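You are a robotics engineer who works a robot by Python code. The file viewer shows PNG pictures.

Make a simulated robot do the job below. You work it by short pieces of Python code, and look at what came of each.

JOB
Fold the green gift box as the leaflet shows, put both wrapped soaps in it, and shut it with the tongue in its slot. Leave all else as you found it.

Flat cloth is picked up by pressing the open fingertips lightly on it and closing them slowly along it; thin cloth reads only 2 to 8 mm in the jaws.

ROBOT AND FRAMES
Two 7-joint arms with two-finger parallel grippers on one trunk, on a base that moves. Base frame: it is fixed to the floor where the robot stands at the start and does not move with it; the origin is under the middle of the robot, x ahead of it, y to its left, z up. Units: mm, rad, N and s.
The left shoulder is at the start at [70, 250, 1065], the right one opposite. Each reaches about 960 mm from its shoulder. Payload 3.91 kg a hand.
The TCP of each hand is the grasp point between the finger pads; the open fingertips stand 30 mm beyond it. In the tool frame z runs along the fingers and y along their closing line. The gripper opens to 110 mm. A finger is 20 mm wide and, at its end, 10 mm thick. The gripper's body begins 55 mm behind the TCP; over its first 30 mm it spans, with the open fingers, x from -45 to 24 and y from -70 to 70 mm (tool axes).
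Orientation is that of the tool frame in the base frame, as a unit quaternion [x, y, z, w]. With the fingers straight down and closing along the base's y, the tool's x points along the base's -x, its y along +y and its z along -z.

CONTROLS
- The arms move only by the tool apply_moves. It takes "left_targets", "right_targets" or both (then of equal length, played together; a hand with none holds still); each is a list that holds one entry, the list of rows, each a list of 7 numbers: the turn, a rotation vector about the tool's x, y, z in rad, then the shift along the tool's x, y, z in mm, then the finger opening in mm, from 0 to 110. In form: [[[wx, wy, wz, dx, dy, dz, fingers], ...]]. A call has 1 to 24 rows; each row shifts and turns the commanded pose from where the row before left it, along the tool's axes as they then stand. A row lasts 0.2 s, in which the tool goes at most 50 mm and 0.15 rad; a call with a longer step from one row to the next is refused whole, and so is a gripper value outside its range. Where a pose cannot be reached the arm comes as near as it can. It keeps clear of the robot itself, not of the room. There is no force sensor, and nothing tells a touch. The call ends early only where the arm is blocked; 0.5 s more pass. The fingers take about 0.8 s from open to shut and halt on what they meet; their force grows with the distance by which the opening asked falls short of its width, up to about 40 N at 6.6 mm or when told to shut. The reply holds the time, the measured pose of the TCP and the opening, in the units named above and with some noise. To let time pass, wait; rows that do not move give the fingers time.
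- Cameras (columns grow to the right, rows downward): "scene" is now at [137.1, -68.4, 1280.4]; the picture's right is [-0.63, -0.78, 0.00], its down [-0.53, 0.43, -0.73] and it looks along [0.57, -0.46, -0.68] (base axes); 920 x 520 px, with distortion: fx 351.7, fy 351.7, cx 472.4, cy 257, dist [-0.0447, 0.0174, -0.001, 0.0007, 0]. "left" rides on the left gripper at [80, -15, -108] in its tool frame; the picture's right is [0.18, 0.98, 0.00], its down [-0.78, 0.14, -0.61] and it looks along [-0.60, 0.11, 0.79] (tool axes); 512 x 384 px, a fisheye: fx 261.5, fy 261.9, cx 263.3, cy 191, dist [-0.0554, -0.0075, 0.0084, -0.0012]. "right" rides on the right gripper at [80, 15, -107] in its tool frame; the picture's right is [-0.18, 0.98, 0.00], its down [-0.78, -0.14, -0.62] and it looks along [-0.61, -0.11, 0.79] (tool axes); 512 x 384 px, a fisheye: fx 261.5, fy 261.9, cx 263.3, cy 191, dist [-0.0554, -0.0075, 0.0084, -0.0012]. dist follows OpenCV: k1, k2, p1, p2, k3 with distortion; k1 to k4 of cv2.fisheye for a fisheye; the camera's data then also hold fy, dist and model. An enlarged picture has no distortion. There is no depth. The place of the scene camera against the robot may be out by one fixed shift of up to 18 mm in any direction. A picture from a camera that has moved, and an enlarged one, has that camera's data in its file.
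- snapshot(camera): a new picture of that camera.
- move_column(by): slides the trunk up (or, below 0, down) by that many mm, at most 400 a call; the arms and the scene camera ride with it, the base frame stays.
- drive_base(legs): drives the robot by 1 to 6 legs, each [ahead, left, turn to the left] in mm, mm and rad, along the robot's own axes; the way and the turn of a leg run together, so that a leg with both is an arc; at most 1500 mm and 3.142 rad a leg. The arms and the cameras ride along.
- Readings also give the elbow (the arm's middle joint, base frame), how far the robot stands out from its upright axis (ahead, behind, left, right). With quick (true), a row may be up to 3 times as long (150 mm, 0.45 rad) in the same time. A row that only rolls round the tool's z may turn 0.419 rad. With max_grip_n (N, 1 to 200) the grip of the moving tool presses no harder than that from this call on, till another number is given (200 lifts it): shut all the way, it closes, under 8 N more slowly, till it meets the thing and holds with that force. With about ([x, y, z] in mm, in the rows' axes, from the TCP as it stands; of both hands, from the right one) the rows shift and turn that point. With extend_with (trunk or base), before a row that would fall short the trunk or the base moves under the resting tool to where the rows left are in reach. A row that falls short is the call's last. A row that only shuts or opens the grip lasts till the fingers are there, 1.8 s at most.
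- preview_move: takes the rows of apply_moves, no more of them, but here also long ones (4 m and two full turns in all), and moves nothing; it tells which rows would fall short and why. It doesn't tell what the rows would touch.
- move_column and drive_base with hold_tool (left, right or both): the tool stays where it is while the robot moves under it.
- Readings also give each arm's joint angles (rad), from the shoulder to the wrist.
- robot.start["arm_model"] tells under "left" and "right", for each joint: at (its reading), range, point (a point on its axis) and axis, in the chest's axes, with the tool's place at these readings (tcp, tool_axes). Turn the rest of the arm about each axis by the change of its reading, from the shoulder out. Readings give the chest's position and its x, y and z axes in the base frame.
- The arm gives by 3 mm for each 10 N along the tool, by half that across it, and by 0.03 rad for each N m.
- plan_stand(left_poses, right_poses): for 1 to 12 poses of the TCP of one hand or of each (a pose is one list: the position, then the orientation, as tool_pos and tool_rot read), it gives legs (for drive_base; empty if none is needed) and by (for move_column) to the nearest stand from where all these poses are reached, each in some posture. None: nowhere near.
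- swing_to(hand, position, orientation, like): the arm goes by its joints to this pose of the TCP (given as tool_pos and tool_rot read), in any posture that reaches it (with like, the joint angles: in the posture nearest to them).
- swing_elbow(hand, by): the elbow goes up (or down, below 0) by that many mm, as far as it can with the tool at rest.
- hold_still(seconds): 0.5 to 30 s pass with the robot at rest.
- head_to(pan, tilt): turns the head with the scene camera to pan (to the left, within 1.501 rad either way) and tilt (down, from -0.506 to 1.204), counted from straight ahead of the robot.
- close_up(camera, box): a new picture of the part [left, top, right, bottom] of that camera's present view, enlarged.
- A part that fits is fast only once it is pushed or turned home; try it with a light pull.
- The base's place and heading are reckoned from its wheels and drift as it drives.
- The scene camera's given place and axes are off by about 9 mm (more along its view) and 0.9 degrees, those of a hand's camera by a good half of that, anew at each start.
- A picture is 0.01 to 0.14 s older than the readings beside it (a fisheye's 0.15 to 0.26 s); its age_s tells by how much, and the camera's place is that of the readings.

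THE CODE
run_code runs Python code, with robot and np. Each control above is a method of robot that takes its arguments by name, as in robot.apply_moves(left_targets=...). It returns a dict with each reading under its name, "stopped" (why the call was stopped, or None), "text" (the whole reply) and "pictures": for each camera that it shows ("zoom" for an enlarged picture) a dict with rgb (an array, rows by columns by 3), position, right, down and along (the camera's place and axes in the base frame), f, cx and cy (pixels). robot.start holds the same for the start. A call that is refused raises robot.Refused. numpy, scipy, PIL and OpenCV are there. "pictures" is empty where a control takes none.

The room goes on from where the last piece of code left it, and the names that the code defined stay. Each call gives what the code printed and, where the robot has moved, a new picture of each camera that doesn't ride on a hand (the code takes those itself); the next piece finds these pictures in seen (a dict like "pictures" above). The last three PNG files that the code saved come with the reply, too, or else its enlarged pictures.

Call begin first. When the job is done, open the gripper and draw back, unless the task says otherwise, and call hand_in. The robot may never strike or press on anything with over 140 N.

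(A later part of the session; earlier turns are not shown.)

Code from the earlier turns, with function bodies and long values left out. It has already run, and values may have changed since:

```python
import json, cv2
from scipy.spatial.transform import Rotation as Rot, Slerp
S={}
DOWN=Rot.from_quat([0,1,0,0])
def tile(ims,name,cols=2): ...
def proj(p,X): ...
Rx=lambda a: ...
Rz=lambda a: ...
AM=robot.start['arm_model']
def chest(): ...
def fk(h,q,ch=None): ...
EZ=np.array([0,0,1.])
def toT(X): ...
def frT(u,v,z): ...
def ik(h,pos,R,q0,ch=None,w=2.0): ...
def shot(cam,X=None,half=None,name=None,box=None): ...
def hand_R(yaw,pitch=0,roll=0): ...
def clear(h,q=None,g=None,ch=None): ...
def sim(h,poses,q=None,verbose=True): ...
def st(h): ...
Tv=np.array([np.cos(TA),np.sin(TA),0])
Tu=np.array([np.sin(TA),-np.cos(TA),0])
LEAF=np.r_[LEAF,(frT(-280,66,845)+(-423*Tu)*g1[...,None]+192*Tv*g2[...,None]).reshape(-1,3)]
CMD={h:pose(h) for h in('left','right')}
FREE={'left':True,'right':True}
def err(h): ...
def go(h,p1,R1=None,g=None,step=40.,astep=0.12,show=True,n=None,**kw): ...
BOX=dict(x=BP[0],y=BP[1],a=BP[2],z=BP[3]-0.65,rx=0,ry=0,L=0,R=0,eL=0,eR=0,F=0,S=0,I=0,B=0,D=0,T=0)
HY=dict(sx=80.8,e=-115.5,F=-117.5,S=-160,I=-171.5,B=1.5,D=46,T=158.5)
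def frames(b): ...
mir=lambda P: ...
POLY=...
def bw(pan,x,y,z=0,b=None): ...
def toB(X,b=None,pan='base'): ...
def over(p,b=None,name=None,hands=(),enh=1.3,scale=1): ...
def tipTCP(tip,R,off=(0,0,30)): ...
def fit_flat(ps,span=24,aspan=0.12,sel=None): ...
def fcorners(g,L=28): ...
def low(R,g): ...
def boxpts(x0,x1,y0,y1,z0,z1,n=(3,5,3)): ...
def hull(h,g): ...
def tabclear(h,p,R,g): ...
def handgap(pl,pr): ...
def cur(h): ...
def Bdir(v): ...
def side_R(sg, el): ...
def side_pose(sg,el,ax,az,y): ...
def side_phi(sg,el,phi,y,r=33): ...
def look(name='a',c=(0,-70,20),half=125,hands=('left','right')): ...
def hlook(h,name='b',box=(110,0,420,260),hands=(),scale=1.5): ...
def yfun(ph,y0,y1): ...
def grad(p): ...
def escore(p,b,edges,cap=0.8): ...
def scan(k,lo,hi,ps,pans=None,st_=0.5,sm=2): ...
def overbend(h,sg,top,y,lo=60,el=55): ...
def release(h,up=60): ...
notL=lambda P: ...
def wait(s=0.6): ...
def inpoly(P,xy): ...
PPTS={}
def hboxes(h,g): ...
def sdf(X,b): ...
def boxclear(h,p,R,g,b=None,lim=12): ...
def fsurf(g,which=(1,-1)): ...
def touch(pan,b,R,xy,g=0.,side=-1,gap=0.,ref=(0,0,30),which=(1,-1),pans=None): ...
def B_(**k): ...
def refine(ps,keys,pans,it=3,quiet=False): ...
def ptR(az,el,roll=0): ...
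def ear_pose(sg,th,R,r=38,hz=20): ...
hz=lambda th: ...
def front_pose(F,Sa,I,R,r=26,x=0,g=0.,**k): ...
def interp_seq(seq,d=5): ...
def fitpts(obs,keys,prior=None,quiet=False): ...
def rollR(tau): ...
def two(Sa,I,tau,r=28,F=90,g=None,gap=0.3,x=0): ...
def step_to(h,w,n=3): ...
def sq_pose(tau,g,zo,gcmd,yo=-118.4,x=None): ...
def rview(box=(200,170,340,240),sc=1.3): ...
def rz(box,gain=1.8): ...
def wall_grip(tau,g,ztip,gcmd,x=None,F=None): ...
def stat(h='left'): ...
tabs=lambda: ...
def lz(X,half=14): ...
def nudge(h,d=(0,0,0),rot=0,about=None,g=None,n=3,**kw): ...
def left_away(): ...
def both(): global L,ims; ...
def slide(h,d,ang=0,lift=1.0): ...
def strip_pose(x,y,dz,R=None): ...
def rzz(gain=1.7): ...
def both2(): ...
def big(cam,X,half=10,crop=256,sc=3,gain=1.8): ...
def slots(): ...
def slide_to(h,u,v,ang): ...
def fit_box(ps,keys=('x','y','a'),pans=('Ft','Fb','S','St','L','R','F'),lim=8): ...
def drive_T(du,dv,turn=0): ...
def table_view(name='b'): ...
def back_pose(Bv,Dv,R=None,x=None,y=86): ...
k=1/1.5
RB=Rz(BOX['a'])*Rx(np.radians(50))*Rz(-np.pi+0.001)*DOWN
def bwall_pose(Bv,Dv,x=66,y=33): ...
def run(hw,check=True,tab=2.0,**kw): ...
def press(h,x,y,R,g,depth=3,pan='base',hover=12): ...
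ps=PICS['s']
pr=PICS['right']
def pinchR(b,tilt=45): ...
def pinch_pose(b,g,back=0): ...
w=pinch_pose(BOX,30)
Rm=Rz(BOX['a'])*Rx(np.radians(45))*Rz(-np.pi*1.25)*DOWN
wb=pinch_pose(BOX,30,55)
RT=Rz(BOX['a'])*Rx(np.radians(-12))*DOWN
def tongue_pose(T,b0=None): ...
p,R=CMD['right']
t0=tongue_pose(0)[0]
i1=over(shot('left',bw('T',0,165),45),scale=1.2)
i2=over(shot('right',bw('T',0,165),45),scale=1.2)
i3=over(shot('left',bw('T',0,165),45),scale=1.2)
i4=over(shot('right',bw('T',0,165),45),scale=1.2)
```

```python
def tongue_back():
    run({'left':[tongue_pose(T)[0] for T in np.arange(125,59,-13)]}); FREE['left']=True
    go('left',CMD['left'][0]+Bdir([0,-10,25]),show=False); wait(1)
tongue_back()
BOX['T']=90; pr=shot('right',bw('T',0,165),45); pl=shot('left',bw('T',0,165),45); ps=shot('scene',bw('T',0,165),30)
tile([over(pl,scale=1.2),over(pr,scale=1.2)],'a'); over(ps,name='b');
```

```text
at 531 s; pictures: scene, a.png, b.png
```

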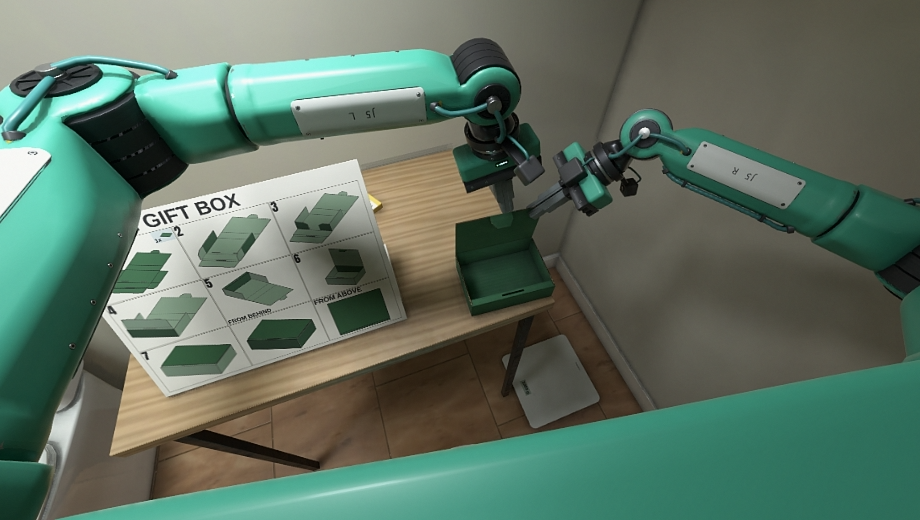

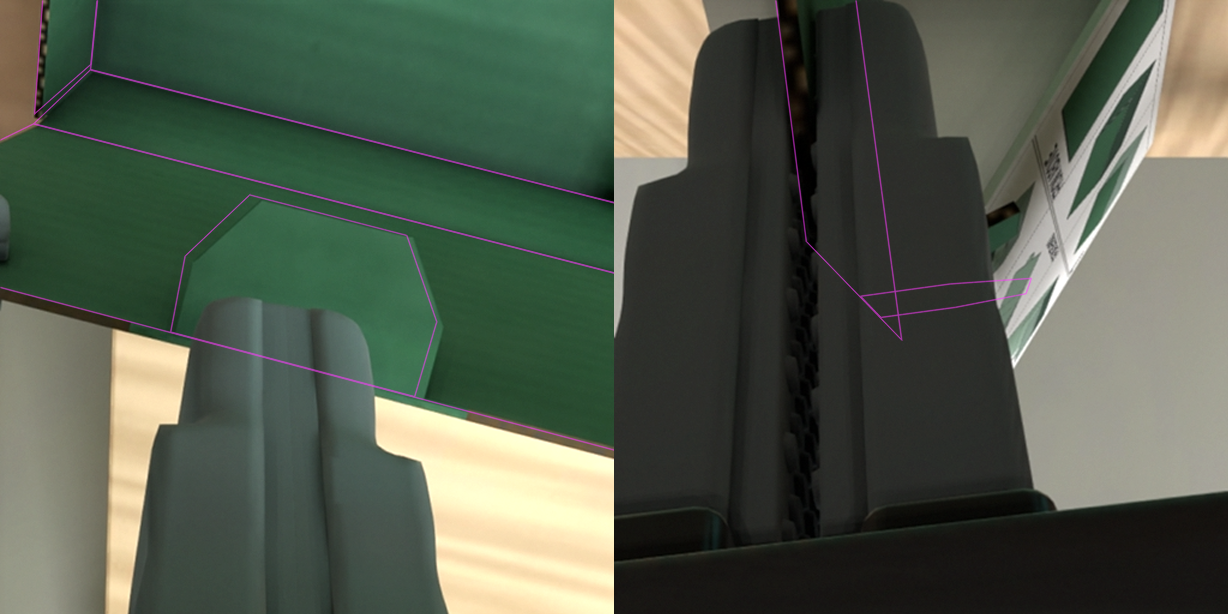

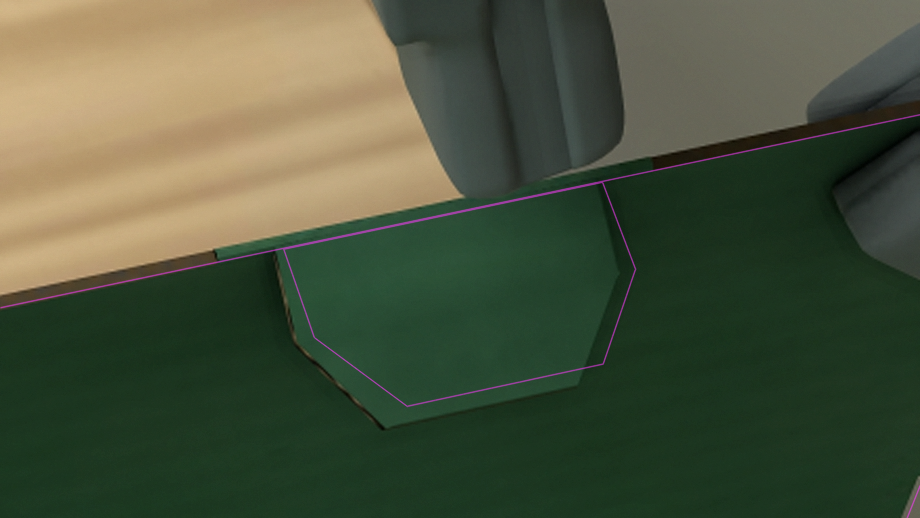

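```python
def T_from_right(pr,uv,off=(18/1.2,7/1.2)):
    Ts=np.arange(60,150,0.5); d=[np.linalg.norm(proj(pr,[bw('T',0,182.5,b=B_(T=T))])[0]+off-np.array(uv)) for T in Ts]; return Ts[np.argmin(d)],min(d)
print(T_from_right(pr,((1014-614)/1.2,209/1.2)))
BOX['T']=120; fitpts([(ps,'T',(-12,182.5),(383,429)),(ps,'T',(12,182.5),(577,385))],['T'])
BOX['T']=120
def touch_dir(h,pan,b,R,p0,dirn,g=0.):
    X=(PPTS[pan]@frames(b)[pan].T)[:,:3]; HB=hboxes(h,g); p=np.array(p0,float)
    for it in range(60):
        L=R.inv().apply(X-p); d=min(sdf(L,HB[k]).min() for k in('f+','f-','F+','F-'))-0.65
        if d<0.05: break
        p=p+dirn*d
    return p,R,g
RU=side_R(-1,35)
def unt_pose(T,y=-35):
    b=B_(T=T); return touch_dir('left','T',b,RU,bw('base',6,y,100)-RU.apply([0,0,30]),EZ),b
for T in(124,110,95,80):
    w,b=unt_pose(T); print(T,toB(w[0]+RU.apply([0,0,30])).round(1),boxclear('left',*w,b),handgap(w,cur('right')).round())
w0=unt_pose(124)[0]
sim('left',[(CMD['left'][0]+Bdir([-70,-50,0]),RT),(w0[0]+Bdir([-20,-45,-5]),RU),w0[:2],unt_pose(80)[0][:2]]);
```

```text
(np.float64(122.5), np.float64(5.347921846958342))
{'T': 125.2} res mm [-0.   0.7 -0.3  1. ]
124 [  6.  -35.  107.7] ['D:body -7.0', 'T:F- 0.0'] 46.0
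110 [  6.  -35.  112.4] ['D:body -7.0', 'T:F- 0.0'] 44.0
95 [  6.  -35.  115.7] ['D:body -7.0', 'T:F- 0.0'] 42.0
80 [  6.  -35.  118.9] ['D:body -7.0', 'T:F- 0.0'] 41.0
left [-156.55   60.66 1061.43] {'leaf': 109, 'wall': 505, 'back': 363, 'gap': 91} ikerr 0.0 q [ 1.56  0.32 -1.6   1.93 -1.63  1.34 -1.41]
left [-118.59   63.15  961.95] {'leaf': 52, 'wall': 523, 'back': 368, 'gap': 77} ikerr 0.0 q [ 1.11  0.51 -1.57  1.93 -2.    0.55 -1.61]
left [-94.6  106.16 966.95] {'leaf': 28, 'wall': 499, 'back': 394, 'gap': 41} ikerr 0.0 q [ 1.15  0.45 -1.55  1.79 -1.81  0.55 -1.78]
left [-94.6  106.16 978.13] {'leaf': 34, 'wall': 499, 'back': 394, 'gap': 37} ikerr 0.0 q [ 1.16  0.45 -1.54  1.8  -1.81  0.56 -1.76]
at 531 s; pictures: none, as the robot has not moved
```

```python
BOX['T']=123
RU=Rz(np.radians(28))*side_R(-1,33)
def unt_pose(T,y=-36,x=-3):
    b=B_(T=T); return touch_dir('left','T',b,RU,bw('base',x,y,100)-RU.apply([0,0,30]),EZ),b
for T in(126,110,95,80):
    w,b=unt_pose(T); print(T,toB(w[0]+RU.apply([0,0,30])).round(1),boxclear('left',*w,b),handgap(w,cur('right')).round())
w0=unt_pose(126)[0]; wa=w0[0]-RU.apply([0,0,45])+[0,0,-26]+Bdir([0,-12,0])
print(toB(wa+RU.apply([0,0,30])),boxclear('left',wa,RU,0),boxclear('left',w0[0]+[0,0,-5],RU,0))
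sim('left',[(CMD['left'][0]+Bdir([-70,-70,0]),RT),(wa,RU),w0[:2],unt_pose(80)[0][:2]]);
```

```text
126 [ -3.  -36.  120.9] ['D:f- 11.0', 'T:f- 0.0'] 49.0
110 [ -3. -36. 125.] ['D:f- 10.3', 'T:f- 0.0'] 48.0
95 [ -3.  -36.  130.1] ['D:f- 9.4', 'T:f- 0.0'] 47.0
80 [ -3.  -36.  135.4] ['D:f- 8.6', 'T:f- 0.0'] 47.0
[-36.32 -65.72 119.44] [] ['D:f- 11.9', 'T:f- 4.8']
left [-158.35   40.74 1061.43] {'leaf': 110, 'wall': 506, 'back': 363, 'gap': 95} ikerr 0.0 q [ 1.56  0.31 -1.6   1.98 -1.64  1.34 -1.35]
left [-138.24   67.42  977.82] {'leaf': 52, 'wall': 544, 'back': 366, 'gap': 86} ikerr 0.0 q [ 0.96  0.52 -1.48  2.13 -2.79  0.87 -0.76]
left [-102.37   94.    979.31] {'leaf': 44, 'wall': 508, 'back': 424, 'gap': 46} ikerr 0.0 q [ 1.01  0.43 -1.48  2.   -2.74  0.84 -0.78]
left [-102.37   94.    993.81] {'leaf': 44, 'wall': 508, 'back': 420, 'gap': 44} ikerr 0.0 q [ 1.03  0.43 -1.47  2.02 -2.71  0.86 -0.78]
at 531 s; pictures: none, as the robot has not moved
```

```python
RU=Rz(np.radians(22))*side_R(-1,35)
w0=unt_pose(126)[0]; wa=w0[0]-RU.apply([0,0,45])+[0,0,-28]+Bdir([0,-14,0])
print([boxclear('left',*unt_pose(T)[0],B_(T=T)) for T in(126,80)])
go('left',CMD['left'][0]+Bdir([-70,-70,0]),show=False); go('left',wa,RU); st('left')
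go('left',w0[0]+[0,0,-5],step=10); FREE['left']=False
def meas_T(show=None):
    pr=shot('right',bw('T',0,165,b=B_(T=90)),45); ps=shot('scene',bw('T',0,165,b=B_(T=90)),30); return pr,ps
def untuck(T1,T0):
    run({'left':[unt_pose(T)[0] for T in np.r_[np.arange(T0,T1+2,-5),T1]]}); wait(); a=meas_T()
    go('left',unt_pose(126)[0][0]+[0,0,-5],step=4,show=False); wait(); return a,meas_T()
(a,_),(pr,ps)=untuck(88,124)
BOX['T']=90; tile([over(a,scale=1.2),over(pr,scale=1.2)],'a'); over(ps,name='b');
```

```text
[['D:f- 11.3', 'T:f- 0.0'], ['D:f- 8.9', 'T:f- 0.0']]
left T [-140.5   72.2  977.6] err [-1.1  0.1  0.6] [ 0  0 -3] open 0.1 t 534.8 {'leaf': 55, 'part': 0, 'wall': 548, 'back': 424} gap 90
left q [1.056, 0.541, -1.538, 2.108, -2.635, 0.775, -0.86] elbowT [-656.   72. 1090.] tcpT [-140.5   72.2  977.6] {'leaf': 55, 'part': 0, 'wall': 548, 'back': 424} gap 90
left T [-102.6   96.4  974.6] err [ 0.1 -0.3  0.4] [ 4  0 -4] open 0.1 t 536.2 {'leaf': 46, 'part': 0, 'wall': 510, 'back': 412} gap 47
at 541 s; pictures: scene, a.png, b.png
```

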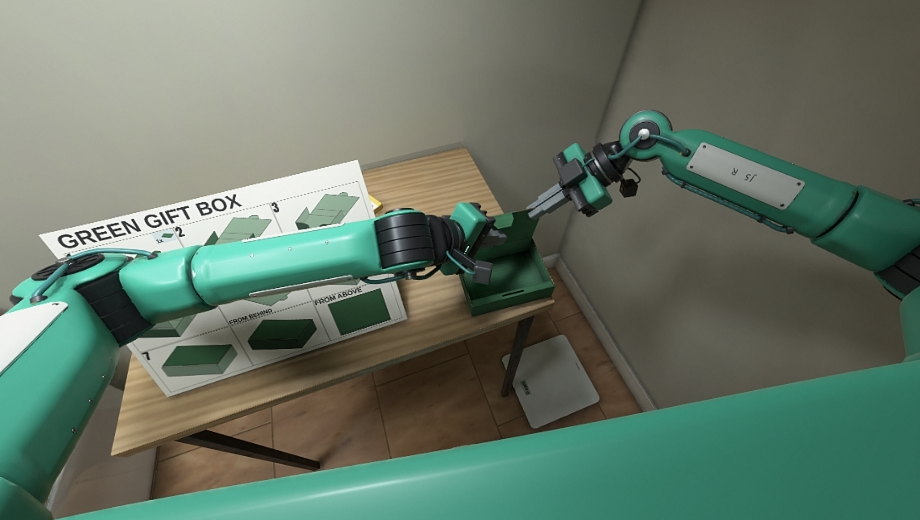

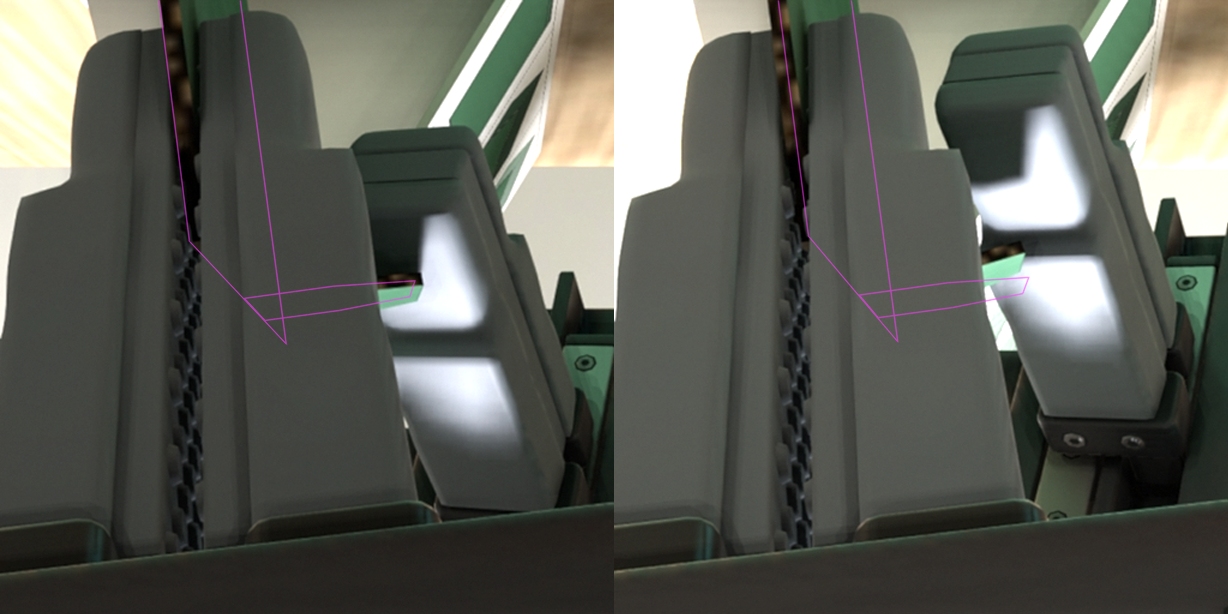

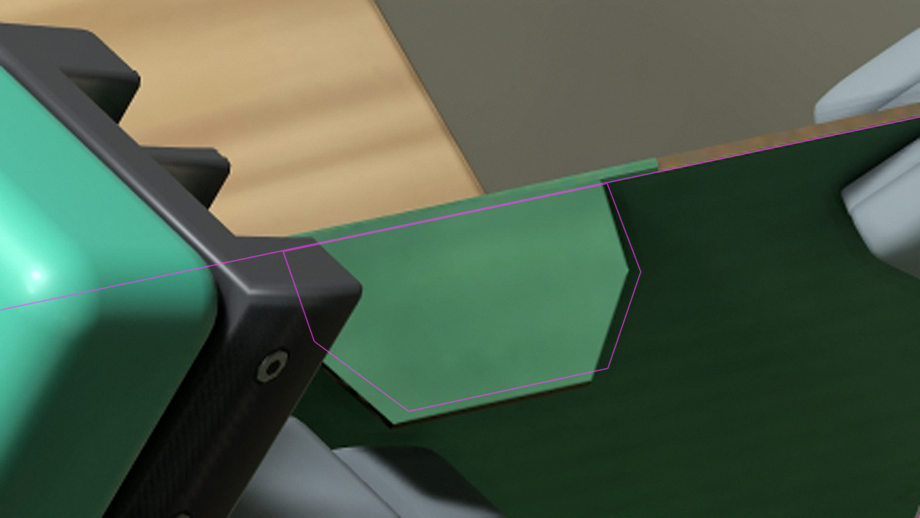

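```python
(a,_),(pr,ps)=untuck(76,110)
FREE['left']=True
go('left',wa,step=15,show=False); go('left',frT(-230,-20,1060),RT,show=False)
p,R=CMD['right']; run({'right':[(p,R,40.)]*2},max_grip_n=200); FREE['right']=True
go('right',p-R.apply([0,0,45]),step=15,show=False); go('right',CMD['right'][0]+Bdir([-25,-25,40]),g=90); wait()
BOX['T']=92
pr=shot('right',bw('T',0,165),45); ps=shot('scene',bw('T',0,165),30)
tile([over(a,scale=1.2),over(pr,scale=1.2)],'a'); over(ps,name='b');
```

```text
right T [   8.7   83.7 1069.9] err [ 0.7 -0.3 -0.5] [-1 -2 -2] open 89.6 t 552.1 {'leaf': 269, 'part': 2, 'wall': 45, 'back': 413} gap 181
at 553 s; pictures: scene, a.png, b.png
```

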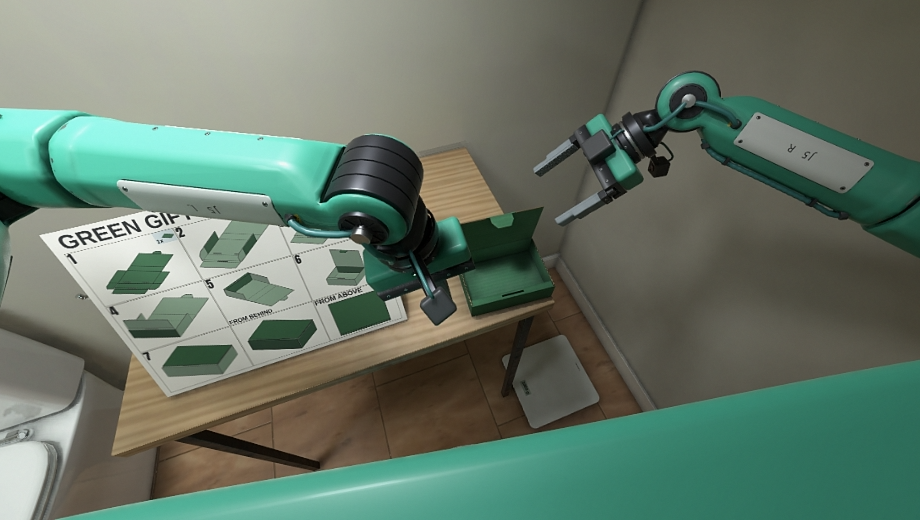

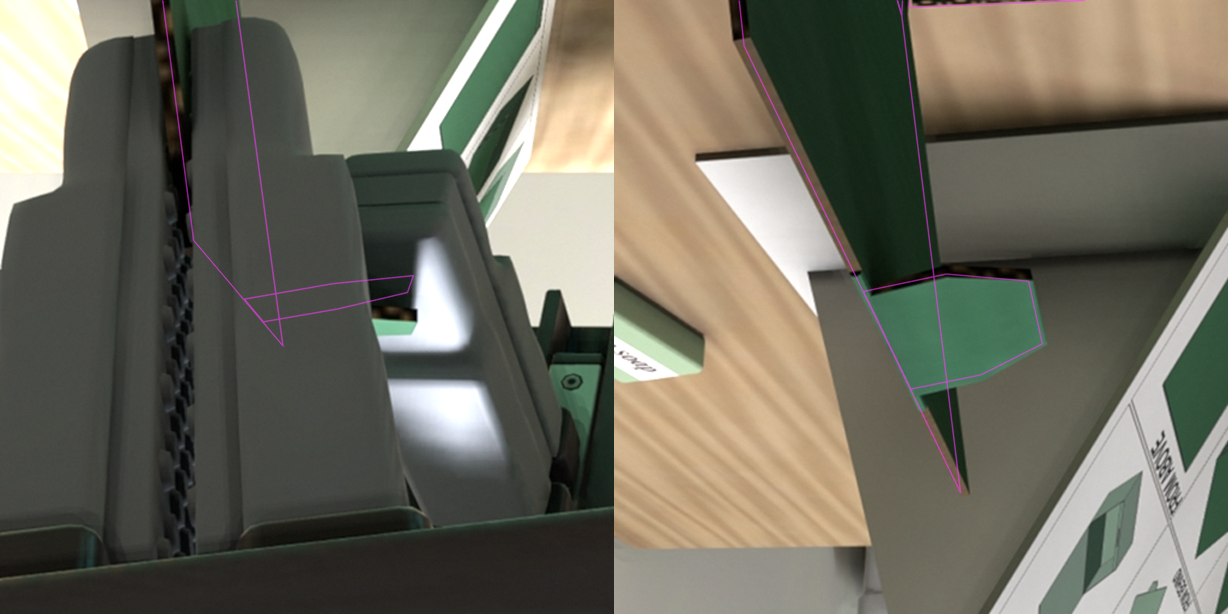

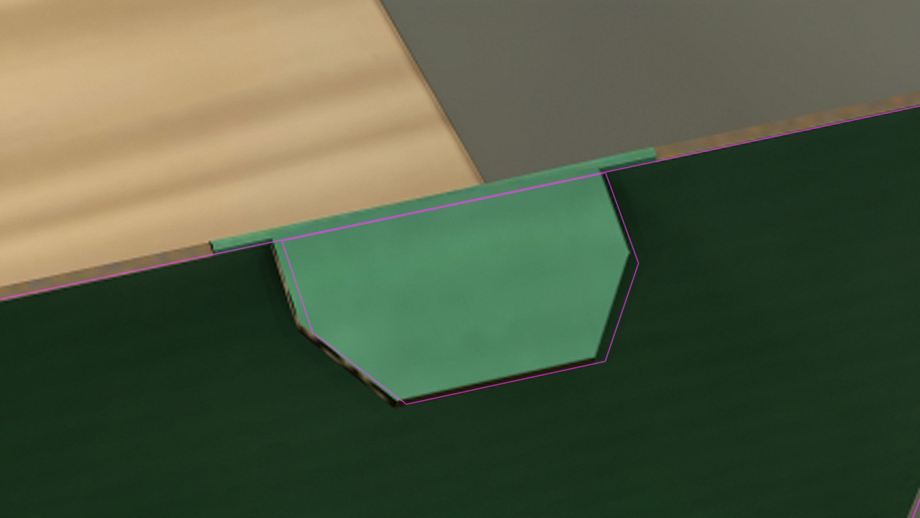

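```python
print(BOX)
print({k:(v if not isinstance(v,(dict,str)) else '...') for k,v in S.items()})
p=shot('scene')
print(p.keys())
from PIL import Image
Image.fromarray(p['rgb']).resize((1840,1040),Image.LANCZOS).save('s.png')
```

```text
{'x': np.float64(531.8904737790631), 'y': np.float64(-428.2917661207956), 'a': np.float64(-0.21142828197951805), 'z': np.float64(842.0399934057004), 'rx': 0, 'ry': 0, 'L': 89, 'R': 89, 'eL': np.float64(90.6), 'eR': np.float64(90.09999999999998), 'F': 90, 'S': 92, 'I': 88, 'B': 90.00982366521974, 'D': 9.62879981242281, 'T': 92}
{'stopped': None, 'time': 552.7, 'left_tool_pos': [391.9, -254.2, 1058.4], 'left_tool_rot': [0.103, 0.989, -0.104, -0.01], 'left_opening': 0.1, 'left_joint angles': [1.569, 0.44, -1.628, 2.278, -1.695, 1.333, -1.176], 'left_elbow': [587.1, 104.6, 1262.2], 'right_tool_pos': [466.8, -502.4, 1069.8], 'right_tool_rot': [-0.604, 0.696, 0.179, 0.345], 'right_opening': 89.6, 'right_joint angles': [0.988, 1.101, -1.019, 1.993, -1.244, 1.093, 2.093], 'right_elbow': [78.6, -781.2, 1167.2], 'trunk travel left (down, up)': [-699.0, 241.0], 'robot x, y, heading': [40.4, -134.4, -0.32], 'stands out': [581.0, 290.0, 467.0, 683.0], 'chest position': [43.9, -138.9, 1265.9], 'chest axes': [[0.9484, -0.317, -0.0035], [0.317, 0.9484, 0.0011], [0.003, -0.0021, 1.0]], 'head pan, tilt': [-0.15, 0.948], 'arm_model': '...', "left joints allow a turn about the tool's z of": [1.745, -4.189], 'left hand out of reach, approached as far as the arm can': '...', "right joints allow a turn about the tool's z of": [0.873, -5.061], 'right hand out of reach, approached as far as the arm can': '...'}
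dict_keys(['position', 'right', 'down', 'along', 'f', 'cx', 'cy', 'fy', 'dist', 'model', 'age_s', 'rgb', 'cam', 'baseR', 'S', 'raw'])
at 553 s; pictures: s.png
```

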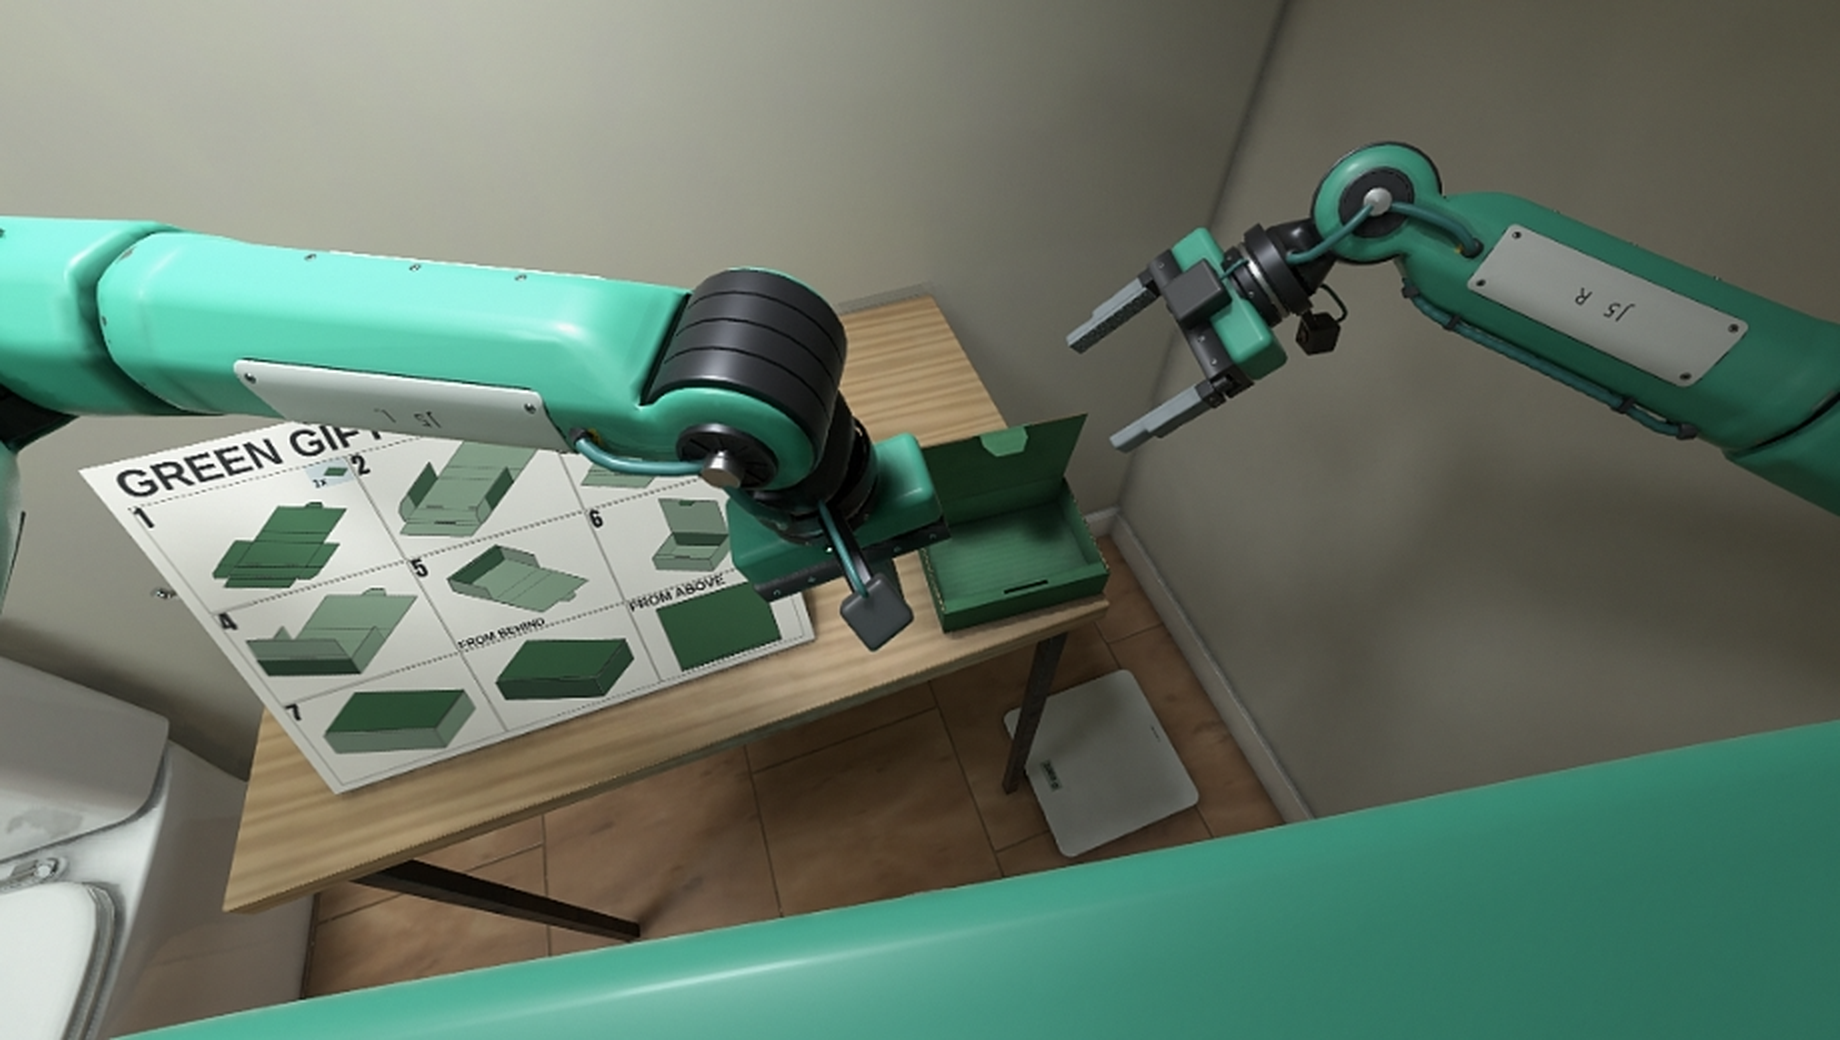

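```python
print(POLY)
print(RT.as_matrix().round(2),RB.as_matrix().round(2))
print(np.array(AM['right']['range']).round(2),np.array(AM['left']['range']).round(2))
```

```text
{'base': [[(-80.8, -117.5), (80.8, -117.5), (80.8, 1.5), (-80.8, 1.5)], [(27.8, -107.7), (62, -107.7), (62, -103.5), (27.8, -103.5)], [(-62, -107.7), (-27.8, -107.7), (-27.8, -103.5), (-62, -103.5)]], 'R': [[(80.8, -115.5), (123, -115.5), (123, 0), (80.8, 0)]], 'L': [[(-123, -115.5), (-80.8, -115.5), (-80.8, 0), (-123, 0)]], 'eR': [[(83.7, -115.5), (121.5, -115.5), (121.5, -151), (112, -170), (83.7, -170)]], 'eL': [[(-83.7, -115.5), (-121.5, -115.5), (-121.5, -151), (-112, -170), (-83.7, -170)]], 'F': [[(-82, -160), (82, -160), (82, -117.5), (-82, -117.5)]], 'S': [[(-78.7, -171.5), (78.7, -171.5), (78.7, -160), (-78.7, -160)], [(-21.7, -167.6), (21.7, -167.6), (21.7, -163.4), (-21.7, -163.4)]], 'I': [[(78.7, -171.5), (76.1, -212), (61, -212), (59, -214), (31, -214), (29, -212), (-29, -212), (-31, -214), (-59, -214), (-61, -212), (-76.1, -212), (-78.7, -171.5)]], 'B': [[(-80.8, 1.5), (80.8, 1.5), (80.8, 46), (-80.8, 46)]], 'D': [[(-80.8, 46), (80.8, 46), (80.8, 158.7), (-80.8, 158.7)]], 'T': [[(19.8, 158.5), (19.8, 171), (12, 182.5), (-12, 182.5), (-19.8, 171), (-19.8, 158.5)]]}
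[[-0.98  0.21 -0.04]
 [ 0.21  0.96 -0.2 ]
 [ 0.   -0.21 -0.98]] [[ 0.98 -0.12  0.15]
 [-0.19 -0.63  0.75]
 [ 0.   -0.77 -0.64]]
[[-1.15  2.97]
 [-0.4   2.57]
 [-2.57  2.57]
 [ 0.03  2.51]
 [-2.86  2.86]
 [-2.01  2.01]
 [-3.    3.  ]] [[-1.15  2.97]
 [-0.4   2.57]
 [-2.57  2.57]
 [ 0.03  2.51]
 [-2.86  2.86]
 [-2.01  2.01]
 [-3.    3.  ]]
at 553 s; pictures: none, as the robot has not moved
```

```python
print(toT(LEAF).min(0),toT(LEAF).max(0),len(LEAF))
cp,cR=chest()
def trial(h,pos,R,dv=0,dz=0,q0=None,du=0):
    ch=(cp+dv*Tv+du*Tu+[0,0,dz],cR)
    q,e,ea=ik(h,pos,R,S[h+'_joint angles'] if q0 is None else q0,ch=ch,w=0.5)
    return q.round(2),round(e,1),round(ea,3),clear(h,q,70,ch),toT(fk(h,q,ch)[2][3]).round()
for dv in (0,40,80):
  for dz in (-60,0,60):
    print(dv,dz,'sage',*trial('right',frT(-400,350,875),hand_R(np.pi/2,np.radians(-22)),dv,dz))
    print(dv,dz,'view',*trial('right',frT(-250,350,1020),hand_R(np.pi/2,np.radians(-5)),dv,dz))
```

```text
[-703.   66.  842.] [-280.  258. 1110.] 1440
0 -60 sage [ 1.33 -0.38 -1.57  0.38 -1.4   1.17  2.05] 15.8 0.031 {'leaf': -17, 'part': 1, 'wall': 421, 'back': 156} [-138.   15. 1120.]
0 -60 view [ 1.53 -0.14 -1.45  0.68 -1.62  1.57  2.18] 0.0 0.0 {'leaf': 67, 'part': 2, 'wall': 415, 'back': 141} [ -39.   35. 1194.]
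0 0 sage [ 1.24 -0.38 -1.57  0.35 -1.44  1.09  2.01] 25.7 0.048 {'leaf': -17, 'part': 1, 'wall': 421, 'back': 166} [-140.    6. 1149.]
0 0 view [ 1.45 -0.14 -1.48  0.66 -1.66  1.5   2.16] 0.0 0.0 {'leaf': 67, 'part': 2, 'wall': 418, 'back': 141} [ -42.   33. 1222.]
0 60 sage [ 1.16 -0.38 -1.57  0.32 -1.48  1.01  1.97] 39.2 0.07 {'leaf': -27, 'part': 1, 'wall': 421, 'back': 179} [-142.   -5. 1180.]
0 60 view [ 1.37 -0.17 -1.5   0.59 -1.69  1.42  2.12] 0.0 0.0 {'leaf': 67, 'part': 2, 'wall': 421, 'back': 141} [ -55.   28. 1251.]
40 -60 sage [ 1.27 -0.31 -1.43  0.59 -1.61  1.22  2.19] 0.0 0.0 {'leaf': 4, 'part': 1, 'wall': 421, 'back': 141} [-109.   55. 1099.]
40 -60 view [ 1.52 -0.01 -1.45  0.96 -1.62  1.58  2.34] 0.0 0.0 {'leaf': 67, 'part': 2, 'wall': 366, 'back': 141} [  10.   71. 1187.]
40 0 sage [ 1.23 -0.38 -1.56  0.4  -1.48  1.13  2.06] 0.4 0.001 {'leaf': -12, 'part': 1, 'wall': 421, 'back': 141} [-140.   44. 1144.]
40 0 view [ 1.43 -0.02 -1.48  0.95 -1.67  1.51  2.33] 0.0 0.0 {'leaf': 67, 'part': 2, 'wall': 368, 'back': 141} [   8.   69. 1214.]
40 60 sage [ 1.14 -0.38 -1.57  0.36 -1.51  1.04  2.01] 13.6 0.025 {'leaf': -20, 'part': 1, 'wall': 421, 'back': 154} [-143.   32. 1175.]
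40 60 view [ 1.36 -0.04 -1.51  0.9  -1.72  1.43  2.3 ] 0.0 0.0 {'leaf': 67, 'part': 2, 'wall': 376, 'back': 141} [  -0.   64. 1242.]
80 -60 sage [ 1.25 -0.18 -1.46  0.89 -1.66  1.22  2.38] 0.0 0.0 {'leaf': 27, 'part': 1, 'wall': 421, 'back': 141} [ -61.   96. 1084.]
80 -60 view [ 1.5   0.07 -1.45  1.18 -1.63  1.58  2.47] 0.0 0.0 {'leaf': 67, 'part': 2, 'wall': 333, 'back': 141} [  43.  105. 1181.]
80 0 sage [ 1.17 -0.22 -1.48  0.77 -1.69  1.15  2.29] 0.0 0.0 {'leaf': 16, 'part': 1, 'wall': 421, 'back': 141} [ -78.   85. 1116.]
80 0 view [ 1.42  0.07 -1.48  1.17 -1.69  1.52  2.46] 0.0 0.0 {'leaf': 67, 'part': 2, 'wall': 335, 'back': 141} [  41.  102. 1207.]
80 60 sage [ 1.09 -0.29 -1.49  0.59 -1.69  1.08  2.17] 0.0 0.0 {'leaf': 1, 'part': 1, 'wall': 421, 'back': 141} [-108.   71. 1153.]
80 60 view [ 1.34  0.06 -1.51  1.13 -1.75  1.45  2.43] 0.0 0.0 {'leaf': 67, 'part': 2, 'wall': 340, 'back': 141} [  36.   96. 1234.]
at 553 s; pictures: none, as the robot has not moved
```

```python
ql=sim('left',[(frT(-330,-120,1110),RT)])
qr=sim('right',[(frT(-20,100,1140),hand_R(np.pi/2,np.radians(-30))),(frT(-120,230,1130),hand_R(np.pi/2,np.radians(-10)))])
ch=(cp+80*Tv,cR)
print(clear('left',ql,0,ch),clear('right',qr,90,ch),toT(fk('left',ql,ch)[2]).round())
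print(CMD['right'][1].as_matrix().round(2),hand_R(np.pi/2,np.radians(-30)).as_matrix().round(2))
```

```text
left [-330. -120. 1110.] {'leaf': 102, 'wall': 649, 'back': 374, 'gap': 225} ikerr 70.3 q [ 1.49  0.49 -1.36  2.49 -1.49  1.57 -1.04]
right [ -20.  100. 1140.] {'leaf': 246, 'wall': 57, 'back': 391, 'gap': 151} ikerr 0.0 q [ 1.29  0.9  -1.1   1.9  -1.29  1.49  2.36]
right [-120.  230. 1130.] {'leaf': 148, 'wall': 111, 'back': 261, 'gap': 147} ikerr 0.0 q [ 1.49  0.41 -1.32  1.47 -1.55  1.65  2.42]
{'leaf': 70, 'part': 0, 'wall': 678, 'back': 295} {'leaf': 149, 'part': 2, 'wall': 207, 'back': 181} [[-461. -200. 1266.]
 [-535. -185. 1266.]
 [-569.  -70. 1257.]
 [-631.  203. 1241.]
 [-525.  150. 1262.]
 [-325.    4. 1303.]
 [-317.   -1. 1249.]]
[[-0.03 -0.96  0.26]
 [-0.72  0.21  0.67]
 [-0.7  -0.17 -0.7 ]] [[-0.1  -0.99  0.06]
 [-0.86  0.12  0.5 ]
 [-0.5   0.   -0.87]]
at 553 s; pictures: none, as the robot has not moved
```

```python
ql=sim('left',[(frT(-330,-20,1100),RT),(frT(-470,-10,1110),RT)])
print(clear('left',ql,0,ch),toT(fk('left',ql,ch)[2]).round())
go('left',frT(-330,-20,1100),RT)
go('left',frT(-470,-10,1110),RT)
go('right',frT(-20,100,1140),hand_R(np.pi/2,np.radians(-30)))
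go('right',frT(-100,180,1140),hand_R(np.pi/2,np.radians(-10)))
print(clear('left',None,0,ch),clear('right',None,90,ch),S['left_joint angles'],S['right_joint angles'])
```

```text
left [-330.  -20. 1100.] {'leaf': 136, 'wall': 666, 'back': 385, 'gap': 231} ikerr 0.0 q [ 1.63  0.75 -1.56  2.45 -1.55  1.37 -1.32]
left [-470.  -10. 1110.] {'leaf': 164, 'wall': 760, 'back': 446, 'gap': 323} ikerr 27.0 q [ 1.49  1.24 -1.36  2.49 -1.4   1.48 -1.78]
{'leaf': 95, 'part': 2, 'wall': 853, 'back': 415} [[-461. -200. 1266.]
 [-535. -185. 1266.]
 [-638. -124. 1263.]
 [-870.   34. 1258.]
 [-756.   67. 1272.]
 [-507.   97. 1298.]
 [-496.   94. 1244.]]
left T [-331.9  -20.4 1099.4] err [-1.6 -0.3 -0.5] [-2 -1  4] open 0.1 t 553.9 {'leaf': 163, 'part': 0, 'wall': 719, 'back': 411} gap 288
Traceback (most recent call last):
  File "code30", line 44, in go
    r=run({h:rows_between(p,R,np.array(p1,float),R1,g,step,astep,n)},**kw)
  File "code97", line 11, in run
    return _run1(hw,check=check,**kw)
  File "code83", line 12, in run
    return _run0(hw,check=check,**kw)
  File "code31", line 15, in run
    raise RuntimeError(f'check {h} row {i}/{n} {c} ik {e:.1f} {ea:.3f} q {q}')
RuntimeError: check left row 1/4 {'leaf': 171, 'part': 2, 'wall': 781, 'back': 464} ik 10.3 0.022 q [ 1.58  0.99 -1.5   2.49 -1.49  1.41 -1.52]
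at 554 s; pictures: scene
```

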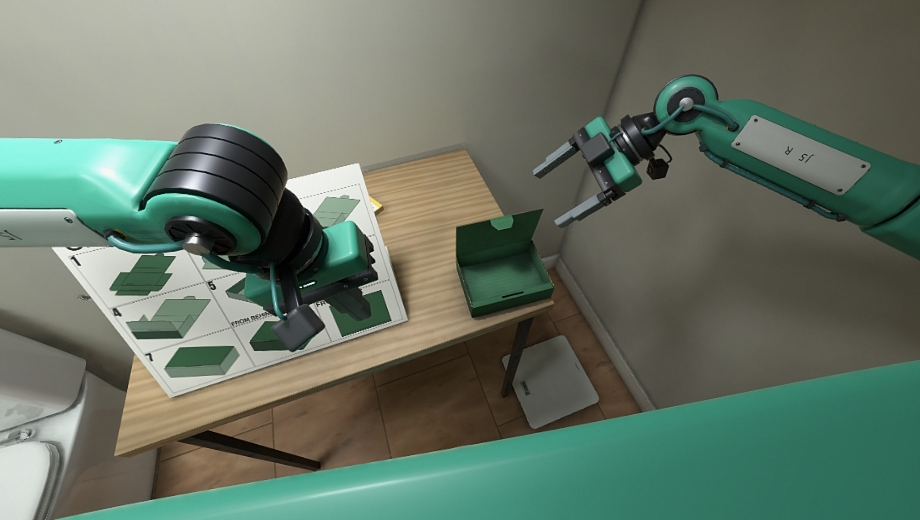

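```python
ql=sim('left',[(frT(-450,50,1190),RT)])
print(clear('left',ql,0,ch),toT(fk('left',ql,ch)[2]).round())
go('left',frT(-450,50,1190),RT)
go('right',frT(-20,100,1140),hand_R(np.pi/2,np.radians(-30)))
go('right',frT(-100,180,1140),hand_R(np.pi/2,np.radians(-10)))
cp,cR=chest(); ch=(cp+80*Tv,cR)
print(clear('left',None,0,ch),clear('right',None,90,ch),S['left_joint angles'],S['right_joint angles'],cp)
```

```text
left [-450.   50. 1190.] {'leaf': 165, 'wall': 757, 'back': 445, 'gap': 332} ikerr 0.0 q [ 1.75  1.14 -1.41  2.34 -1.24  1.54 -1.79]
{'leaf': 95, 'part': 2, 'wall': 835, 'back': 376} [[-461. -200. 1266.]
 [-535. -185. 1266.]
 [-632. -115. 1275.]
 [-847.   64. 1302.]
 [-735.   98. 1328.]
 [-490.  132. 1372.]
 [-478.  131. 1318.]]
left T [-449.6   48.6 1187.7] err [ 0.3 -1.2 -2. ] [-2  0  3] open 0.1 t 555.5 {'leaf': 168, 'part': 2, 'wall': 837, 'back': 458} gap 376
right T [ -19.2   98.9 1141.4] err [ 0.7 -0.9  1.2] [-3  0 -2] open 89.6 t 557.1 {'leaf': 244, 'part': 2, 'wall': 76, 'back': 395} gap 374
right T [-100.7  178.  1140. ] err [-0.6 -1.8  0. ] [0 0 1] open 89.6 t 558.3 {'leaf': 160, 'part': 2, 'wall': 171, 'back': 316} gap 286
{'leaf': 99, 'part': 2, 'wall': 839, 'back': 379} {'leaf': 162, 'part': 2, 'wall': 171, 'back': 236} [1.761, 1.148, -1.403, 2.351, -1.23, 1.546, -1.785] [1.471, 0.527, -1.267, 1.684, -1.527, 1.688, 2.522] [  45.4 -137.1 1264.2]
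at 558 s; pictures: scene
```

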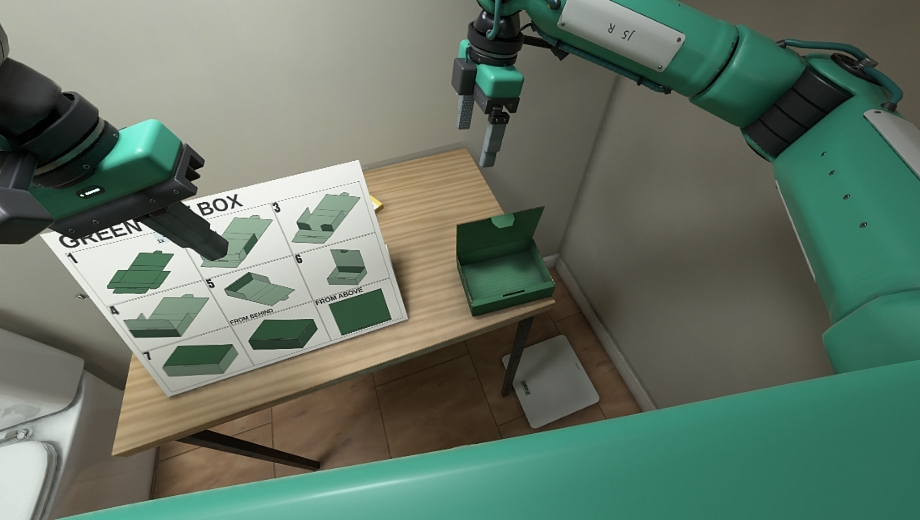

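```python
wait(0.6)
p=shot('scene',bw('base',0,-60,40),125); fit_box([p]); im0=over(p)
drive_T(0,80)
p=shot('scene',bw('base',0,-60,40),125); fit_box([p]); im1=over(p)
tile([im0,im1],'a',cols=2)
go('right',frT(-150,340,1080),hand_R(np.pi/2,np.radians(-5)))
wait(0.7)
PR1=shot('right'); Image.fromarray(PR1['rgb']).resize((1024,768),Image.LANCZOS).save('b.png')
```

```text
refine {'x': -1.2, 'y': 0.4, 'a': 0.0} T [-73.2 138.1 842. ] ang -0.09 {'L': 89.0, 'R': 89.0, 'eL': 90.6, 'eR': 90.1, 'F': 90.0, 'S': 92.0, 'I': 88.0, 'B': 90.0, 'D': 9.6, 'T': 92.0}
None [119.6, -145.2, -0.322] [-304. -304.    0.]
refine {'x': 0.45, 'y': 0.635, 'a': 0.003} T [-73.9 138.5 842. ] ang -0.087 {'L': 89.0, 'R': 89.0, 'eL': 90.6, 'eR': 90.1, 'F': 90.0, 'S': 92.0, 'I': 88.0, 'B': 90.0, 'D': 9.6, 'T': 92.0}
right T [-150.5  339.8 1080.2] err [-0.2 -0.1  0.1] [0 1 2] open 89.6 t 562.6 {'leaf': 130, 'part': 2, 'wall': 252, 'back': 154} gap 286
at 563 s; pictures: scene, a.png, b.png
```

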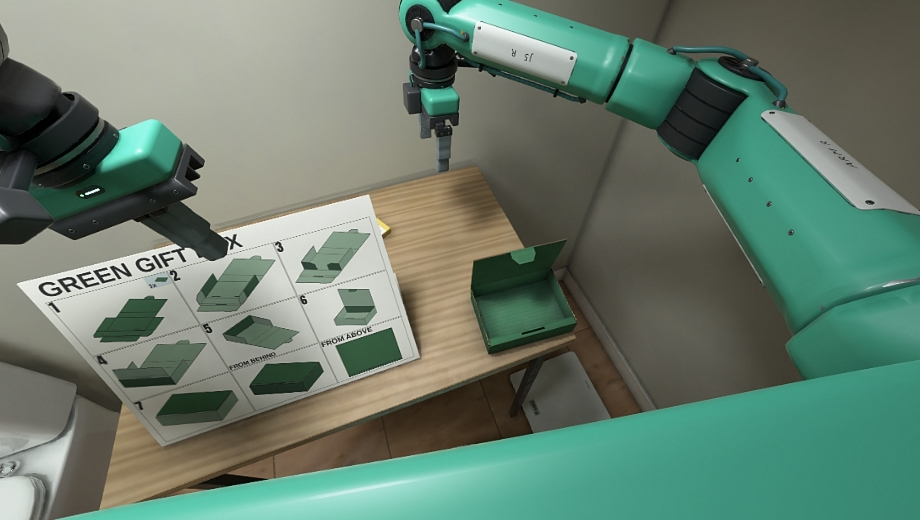

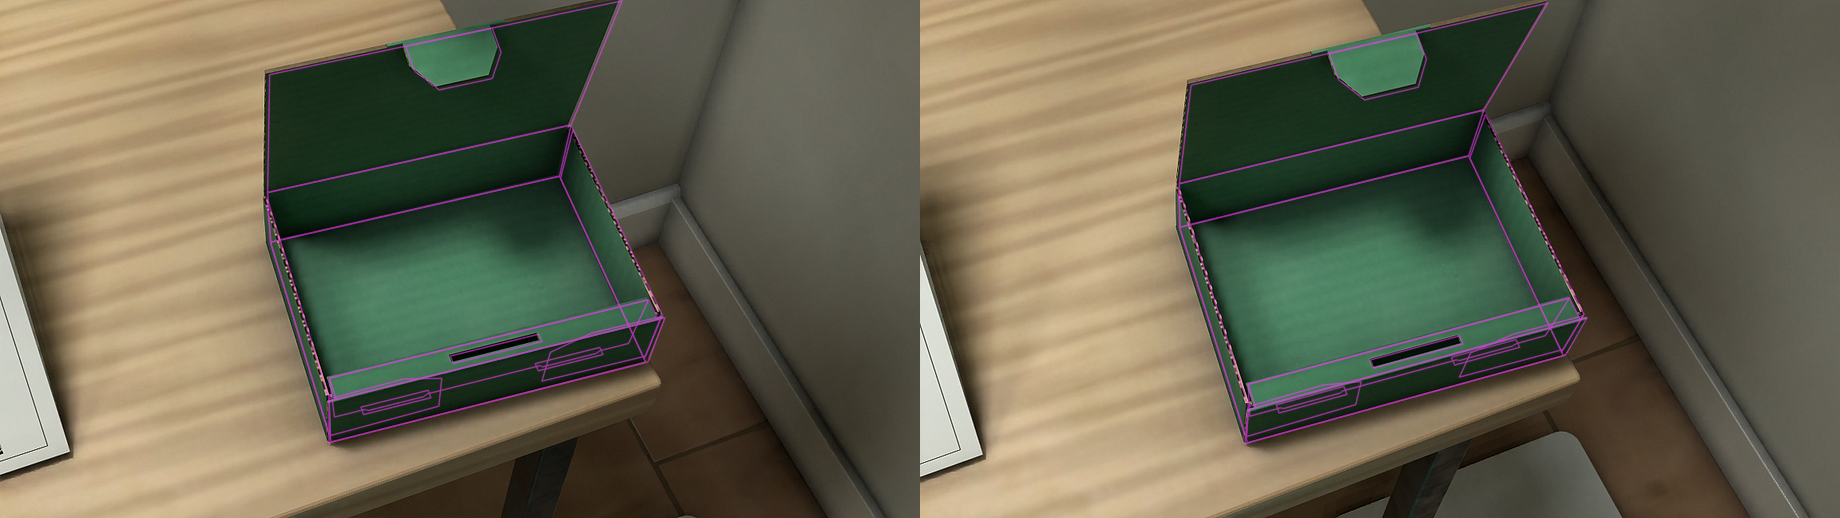

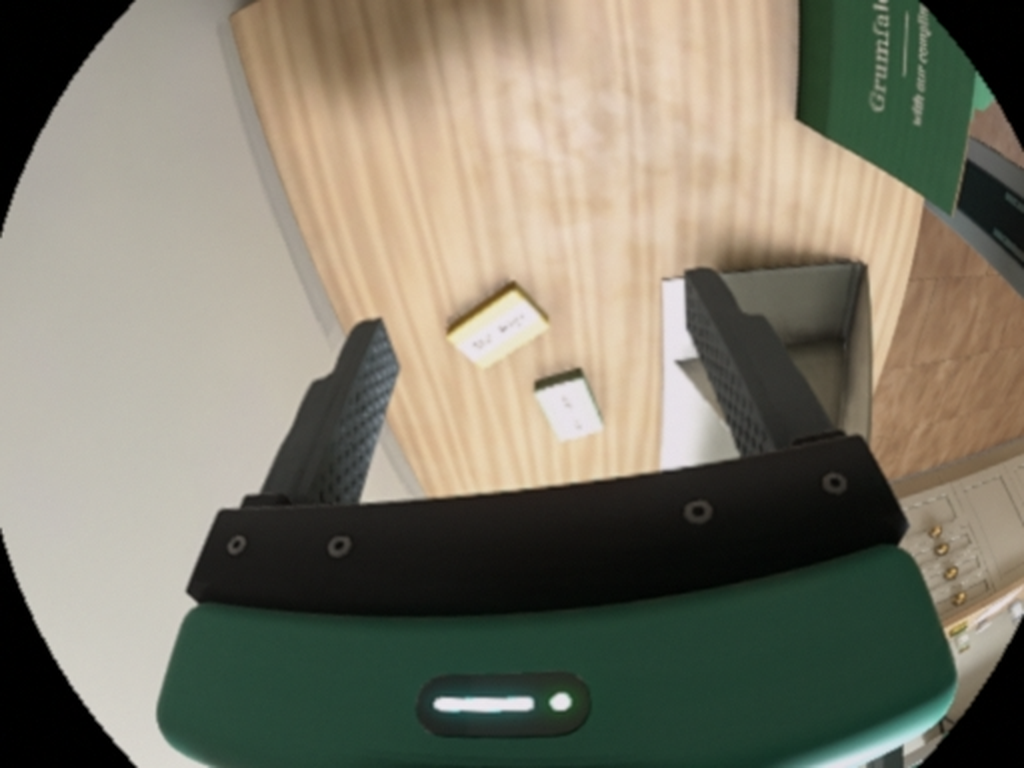

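```python
PS1=shot('right',box=(210,120,330,240))
im1=cv2.resize(PS1['rgb'],None,fx=2,fy=2,interpolation=cv2.INTER_CUBIC)
go('right',frT(-290,385,1000),hand_R(np.pi/2,np.radians(-5)))
wait(0.7)
PR2=shot('right'); Image.fromarray(PR2['rgb']).resize((1024,768),Image.LANCZOS).save('b.png')
PS2=shot('right',frT(-345,370,860),95)
im2=cv2.resize(PS2['rgb'],None,fx=2,fy=2,interpolation=cv2.INTER_CUBIC)
print(im1.shape,im2.shape)
tile([im1,im2],'a')
```

```text
right T [-290.2  384.8 1000.3] err [-0.1 -0.1  0.2] [0 0 3] open 89.6 t 565.5 {'leaf': 91, 'part': 2, 'wall': 402, 'back': 110} gap 222
(1024, 1024, 3) (1024, 1024, 3)
at 566 s; pictures: scene, b.png
```

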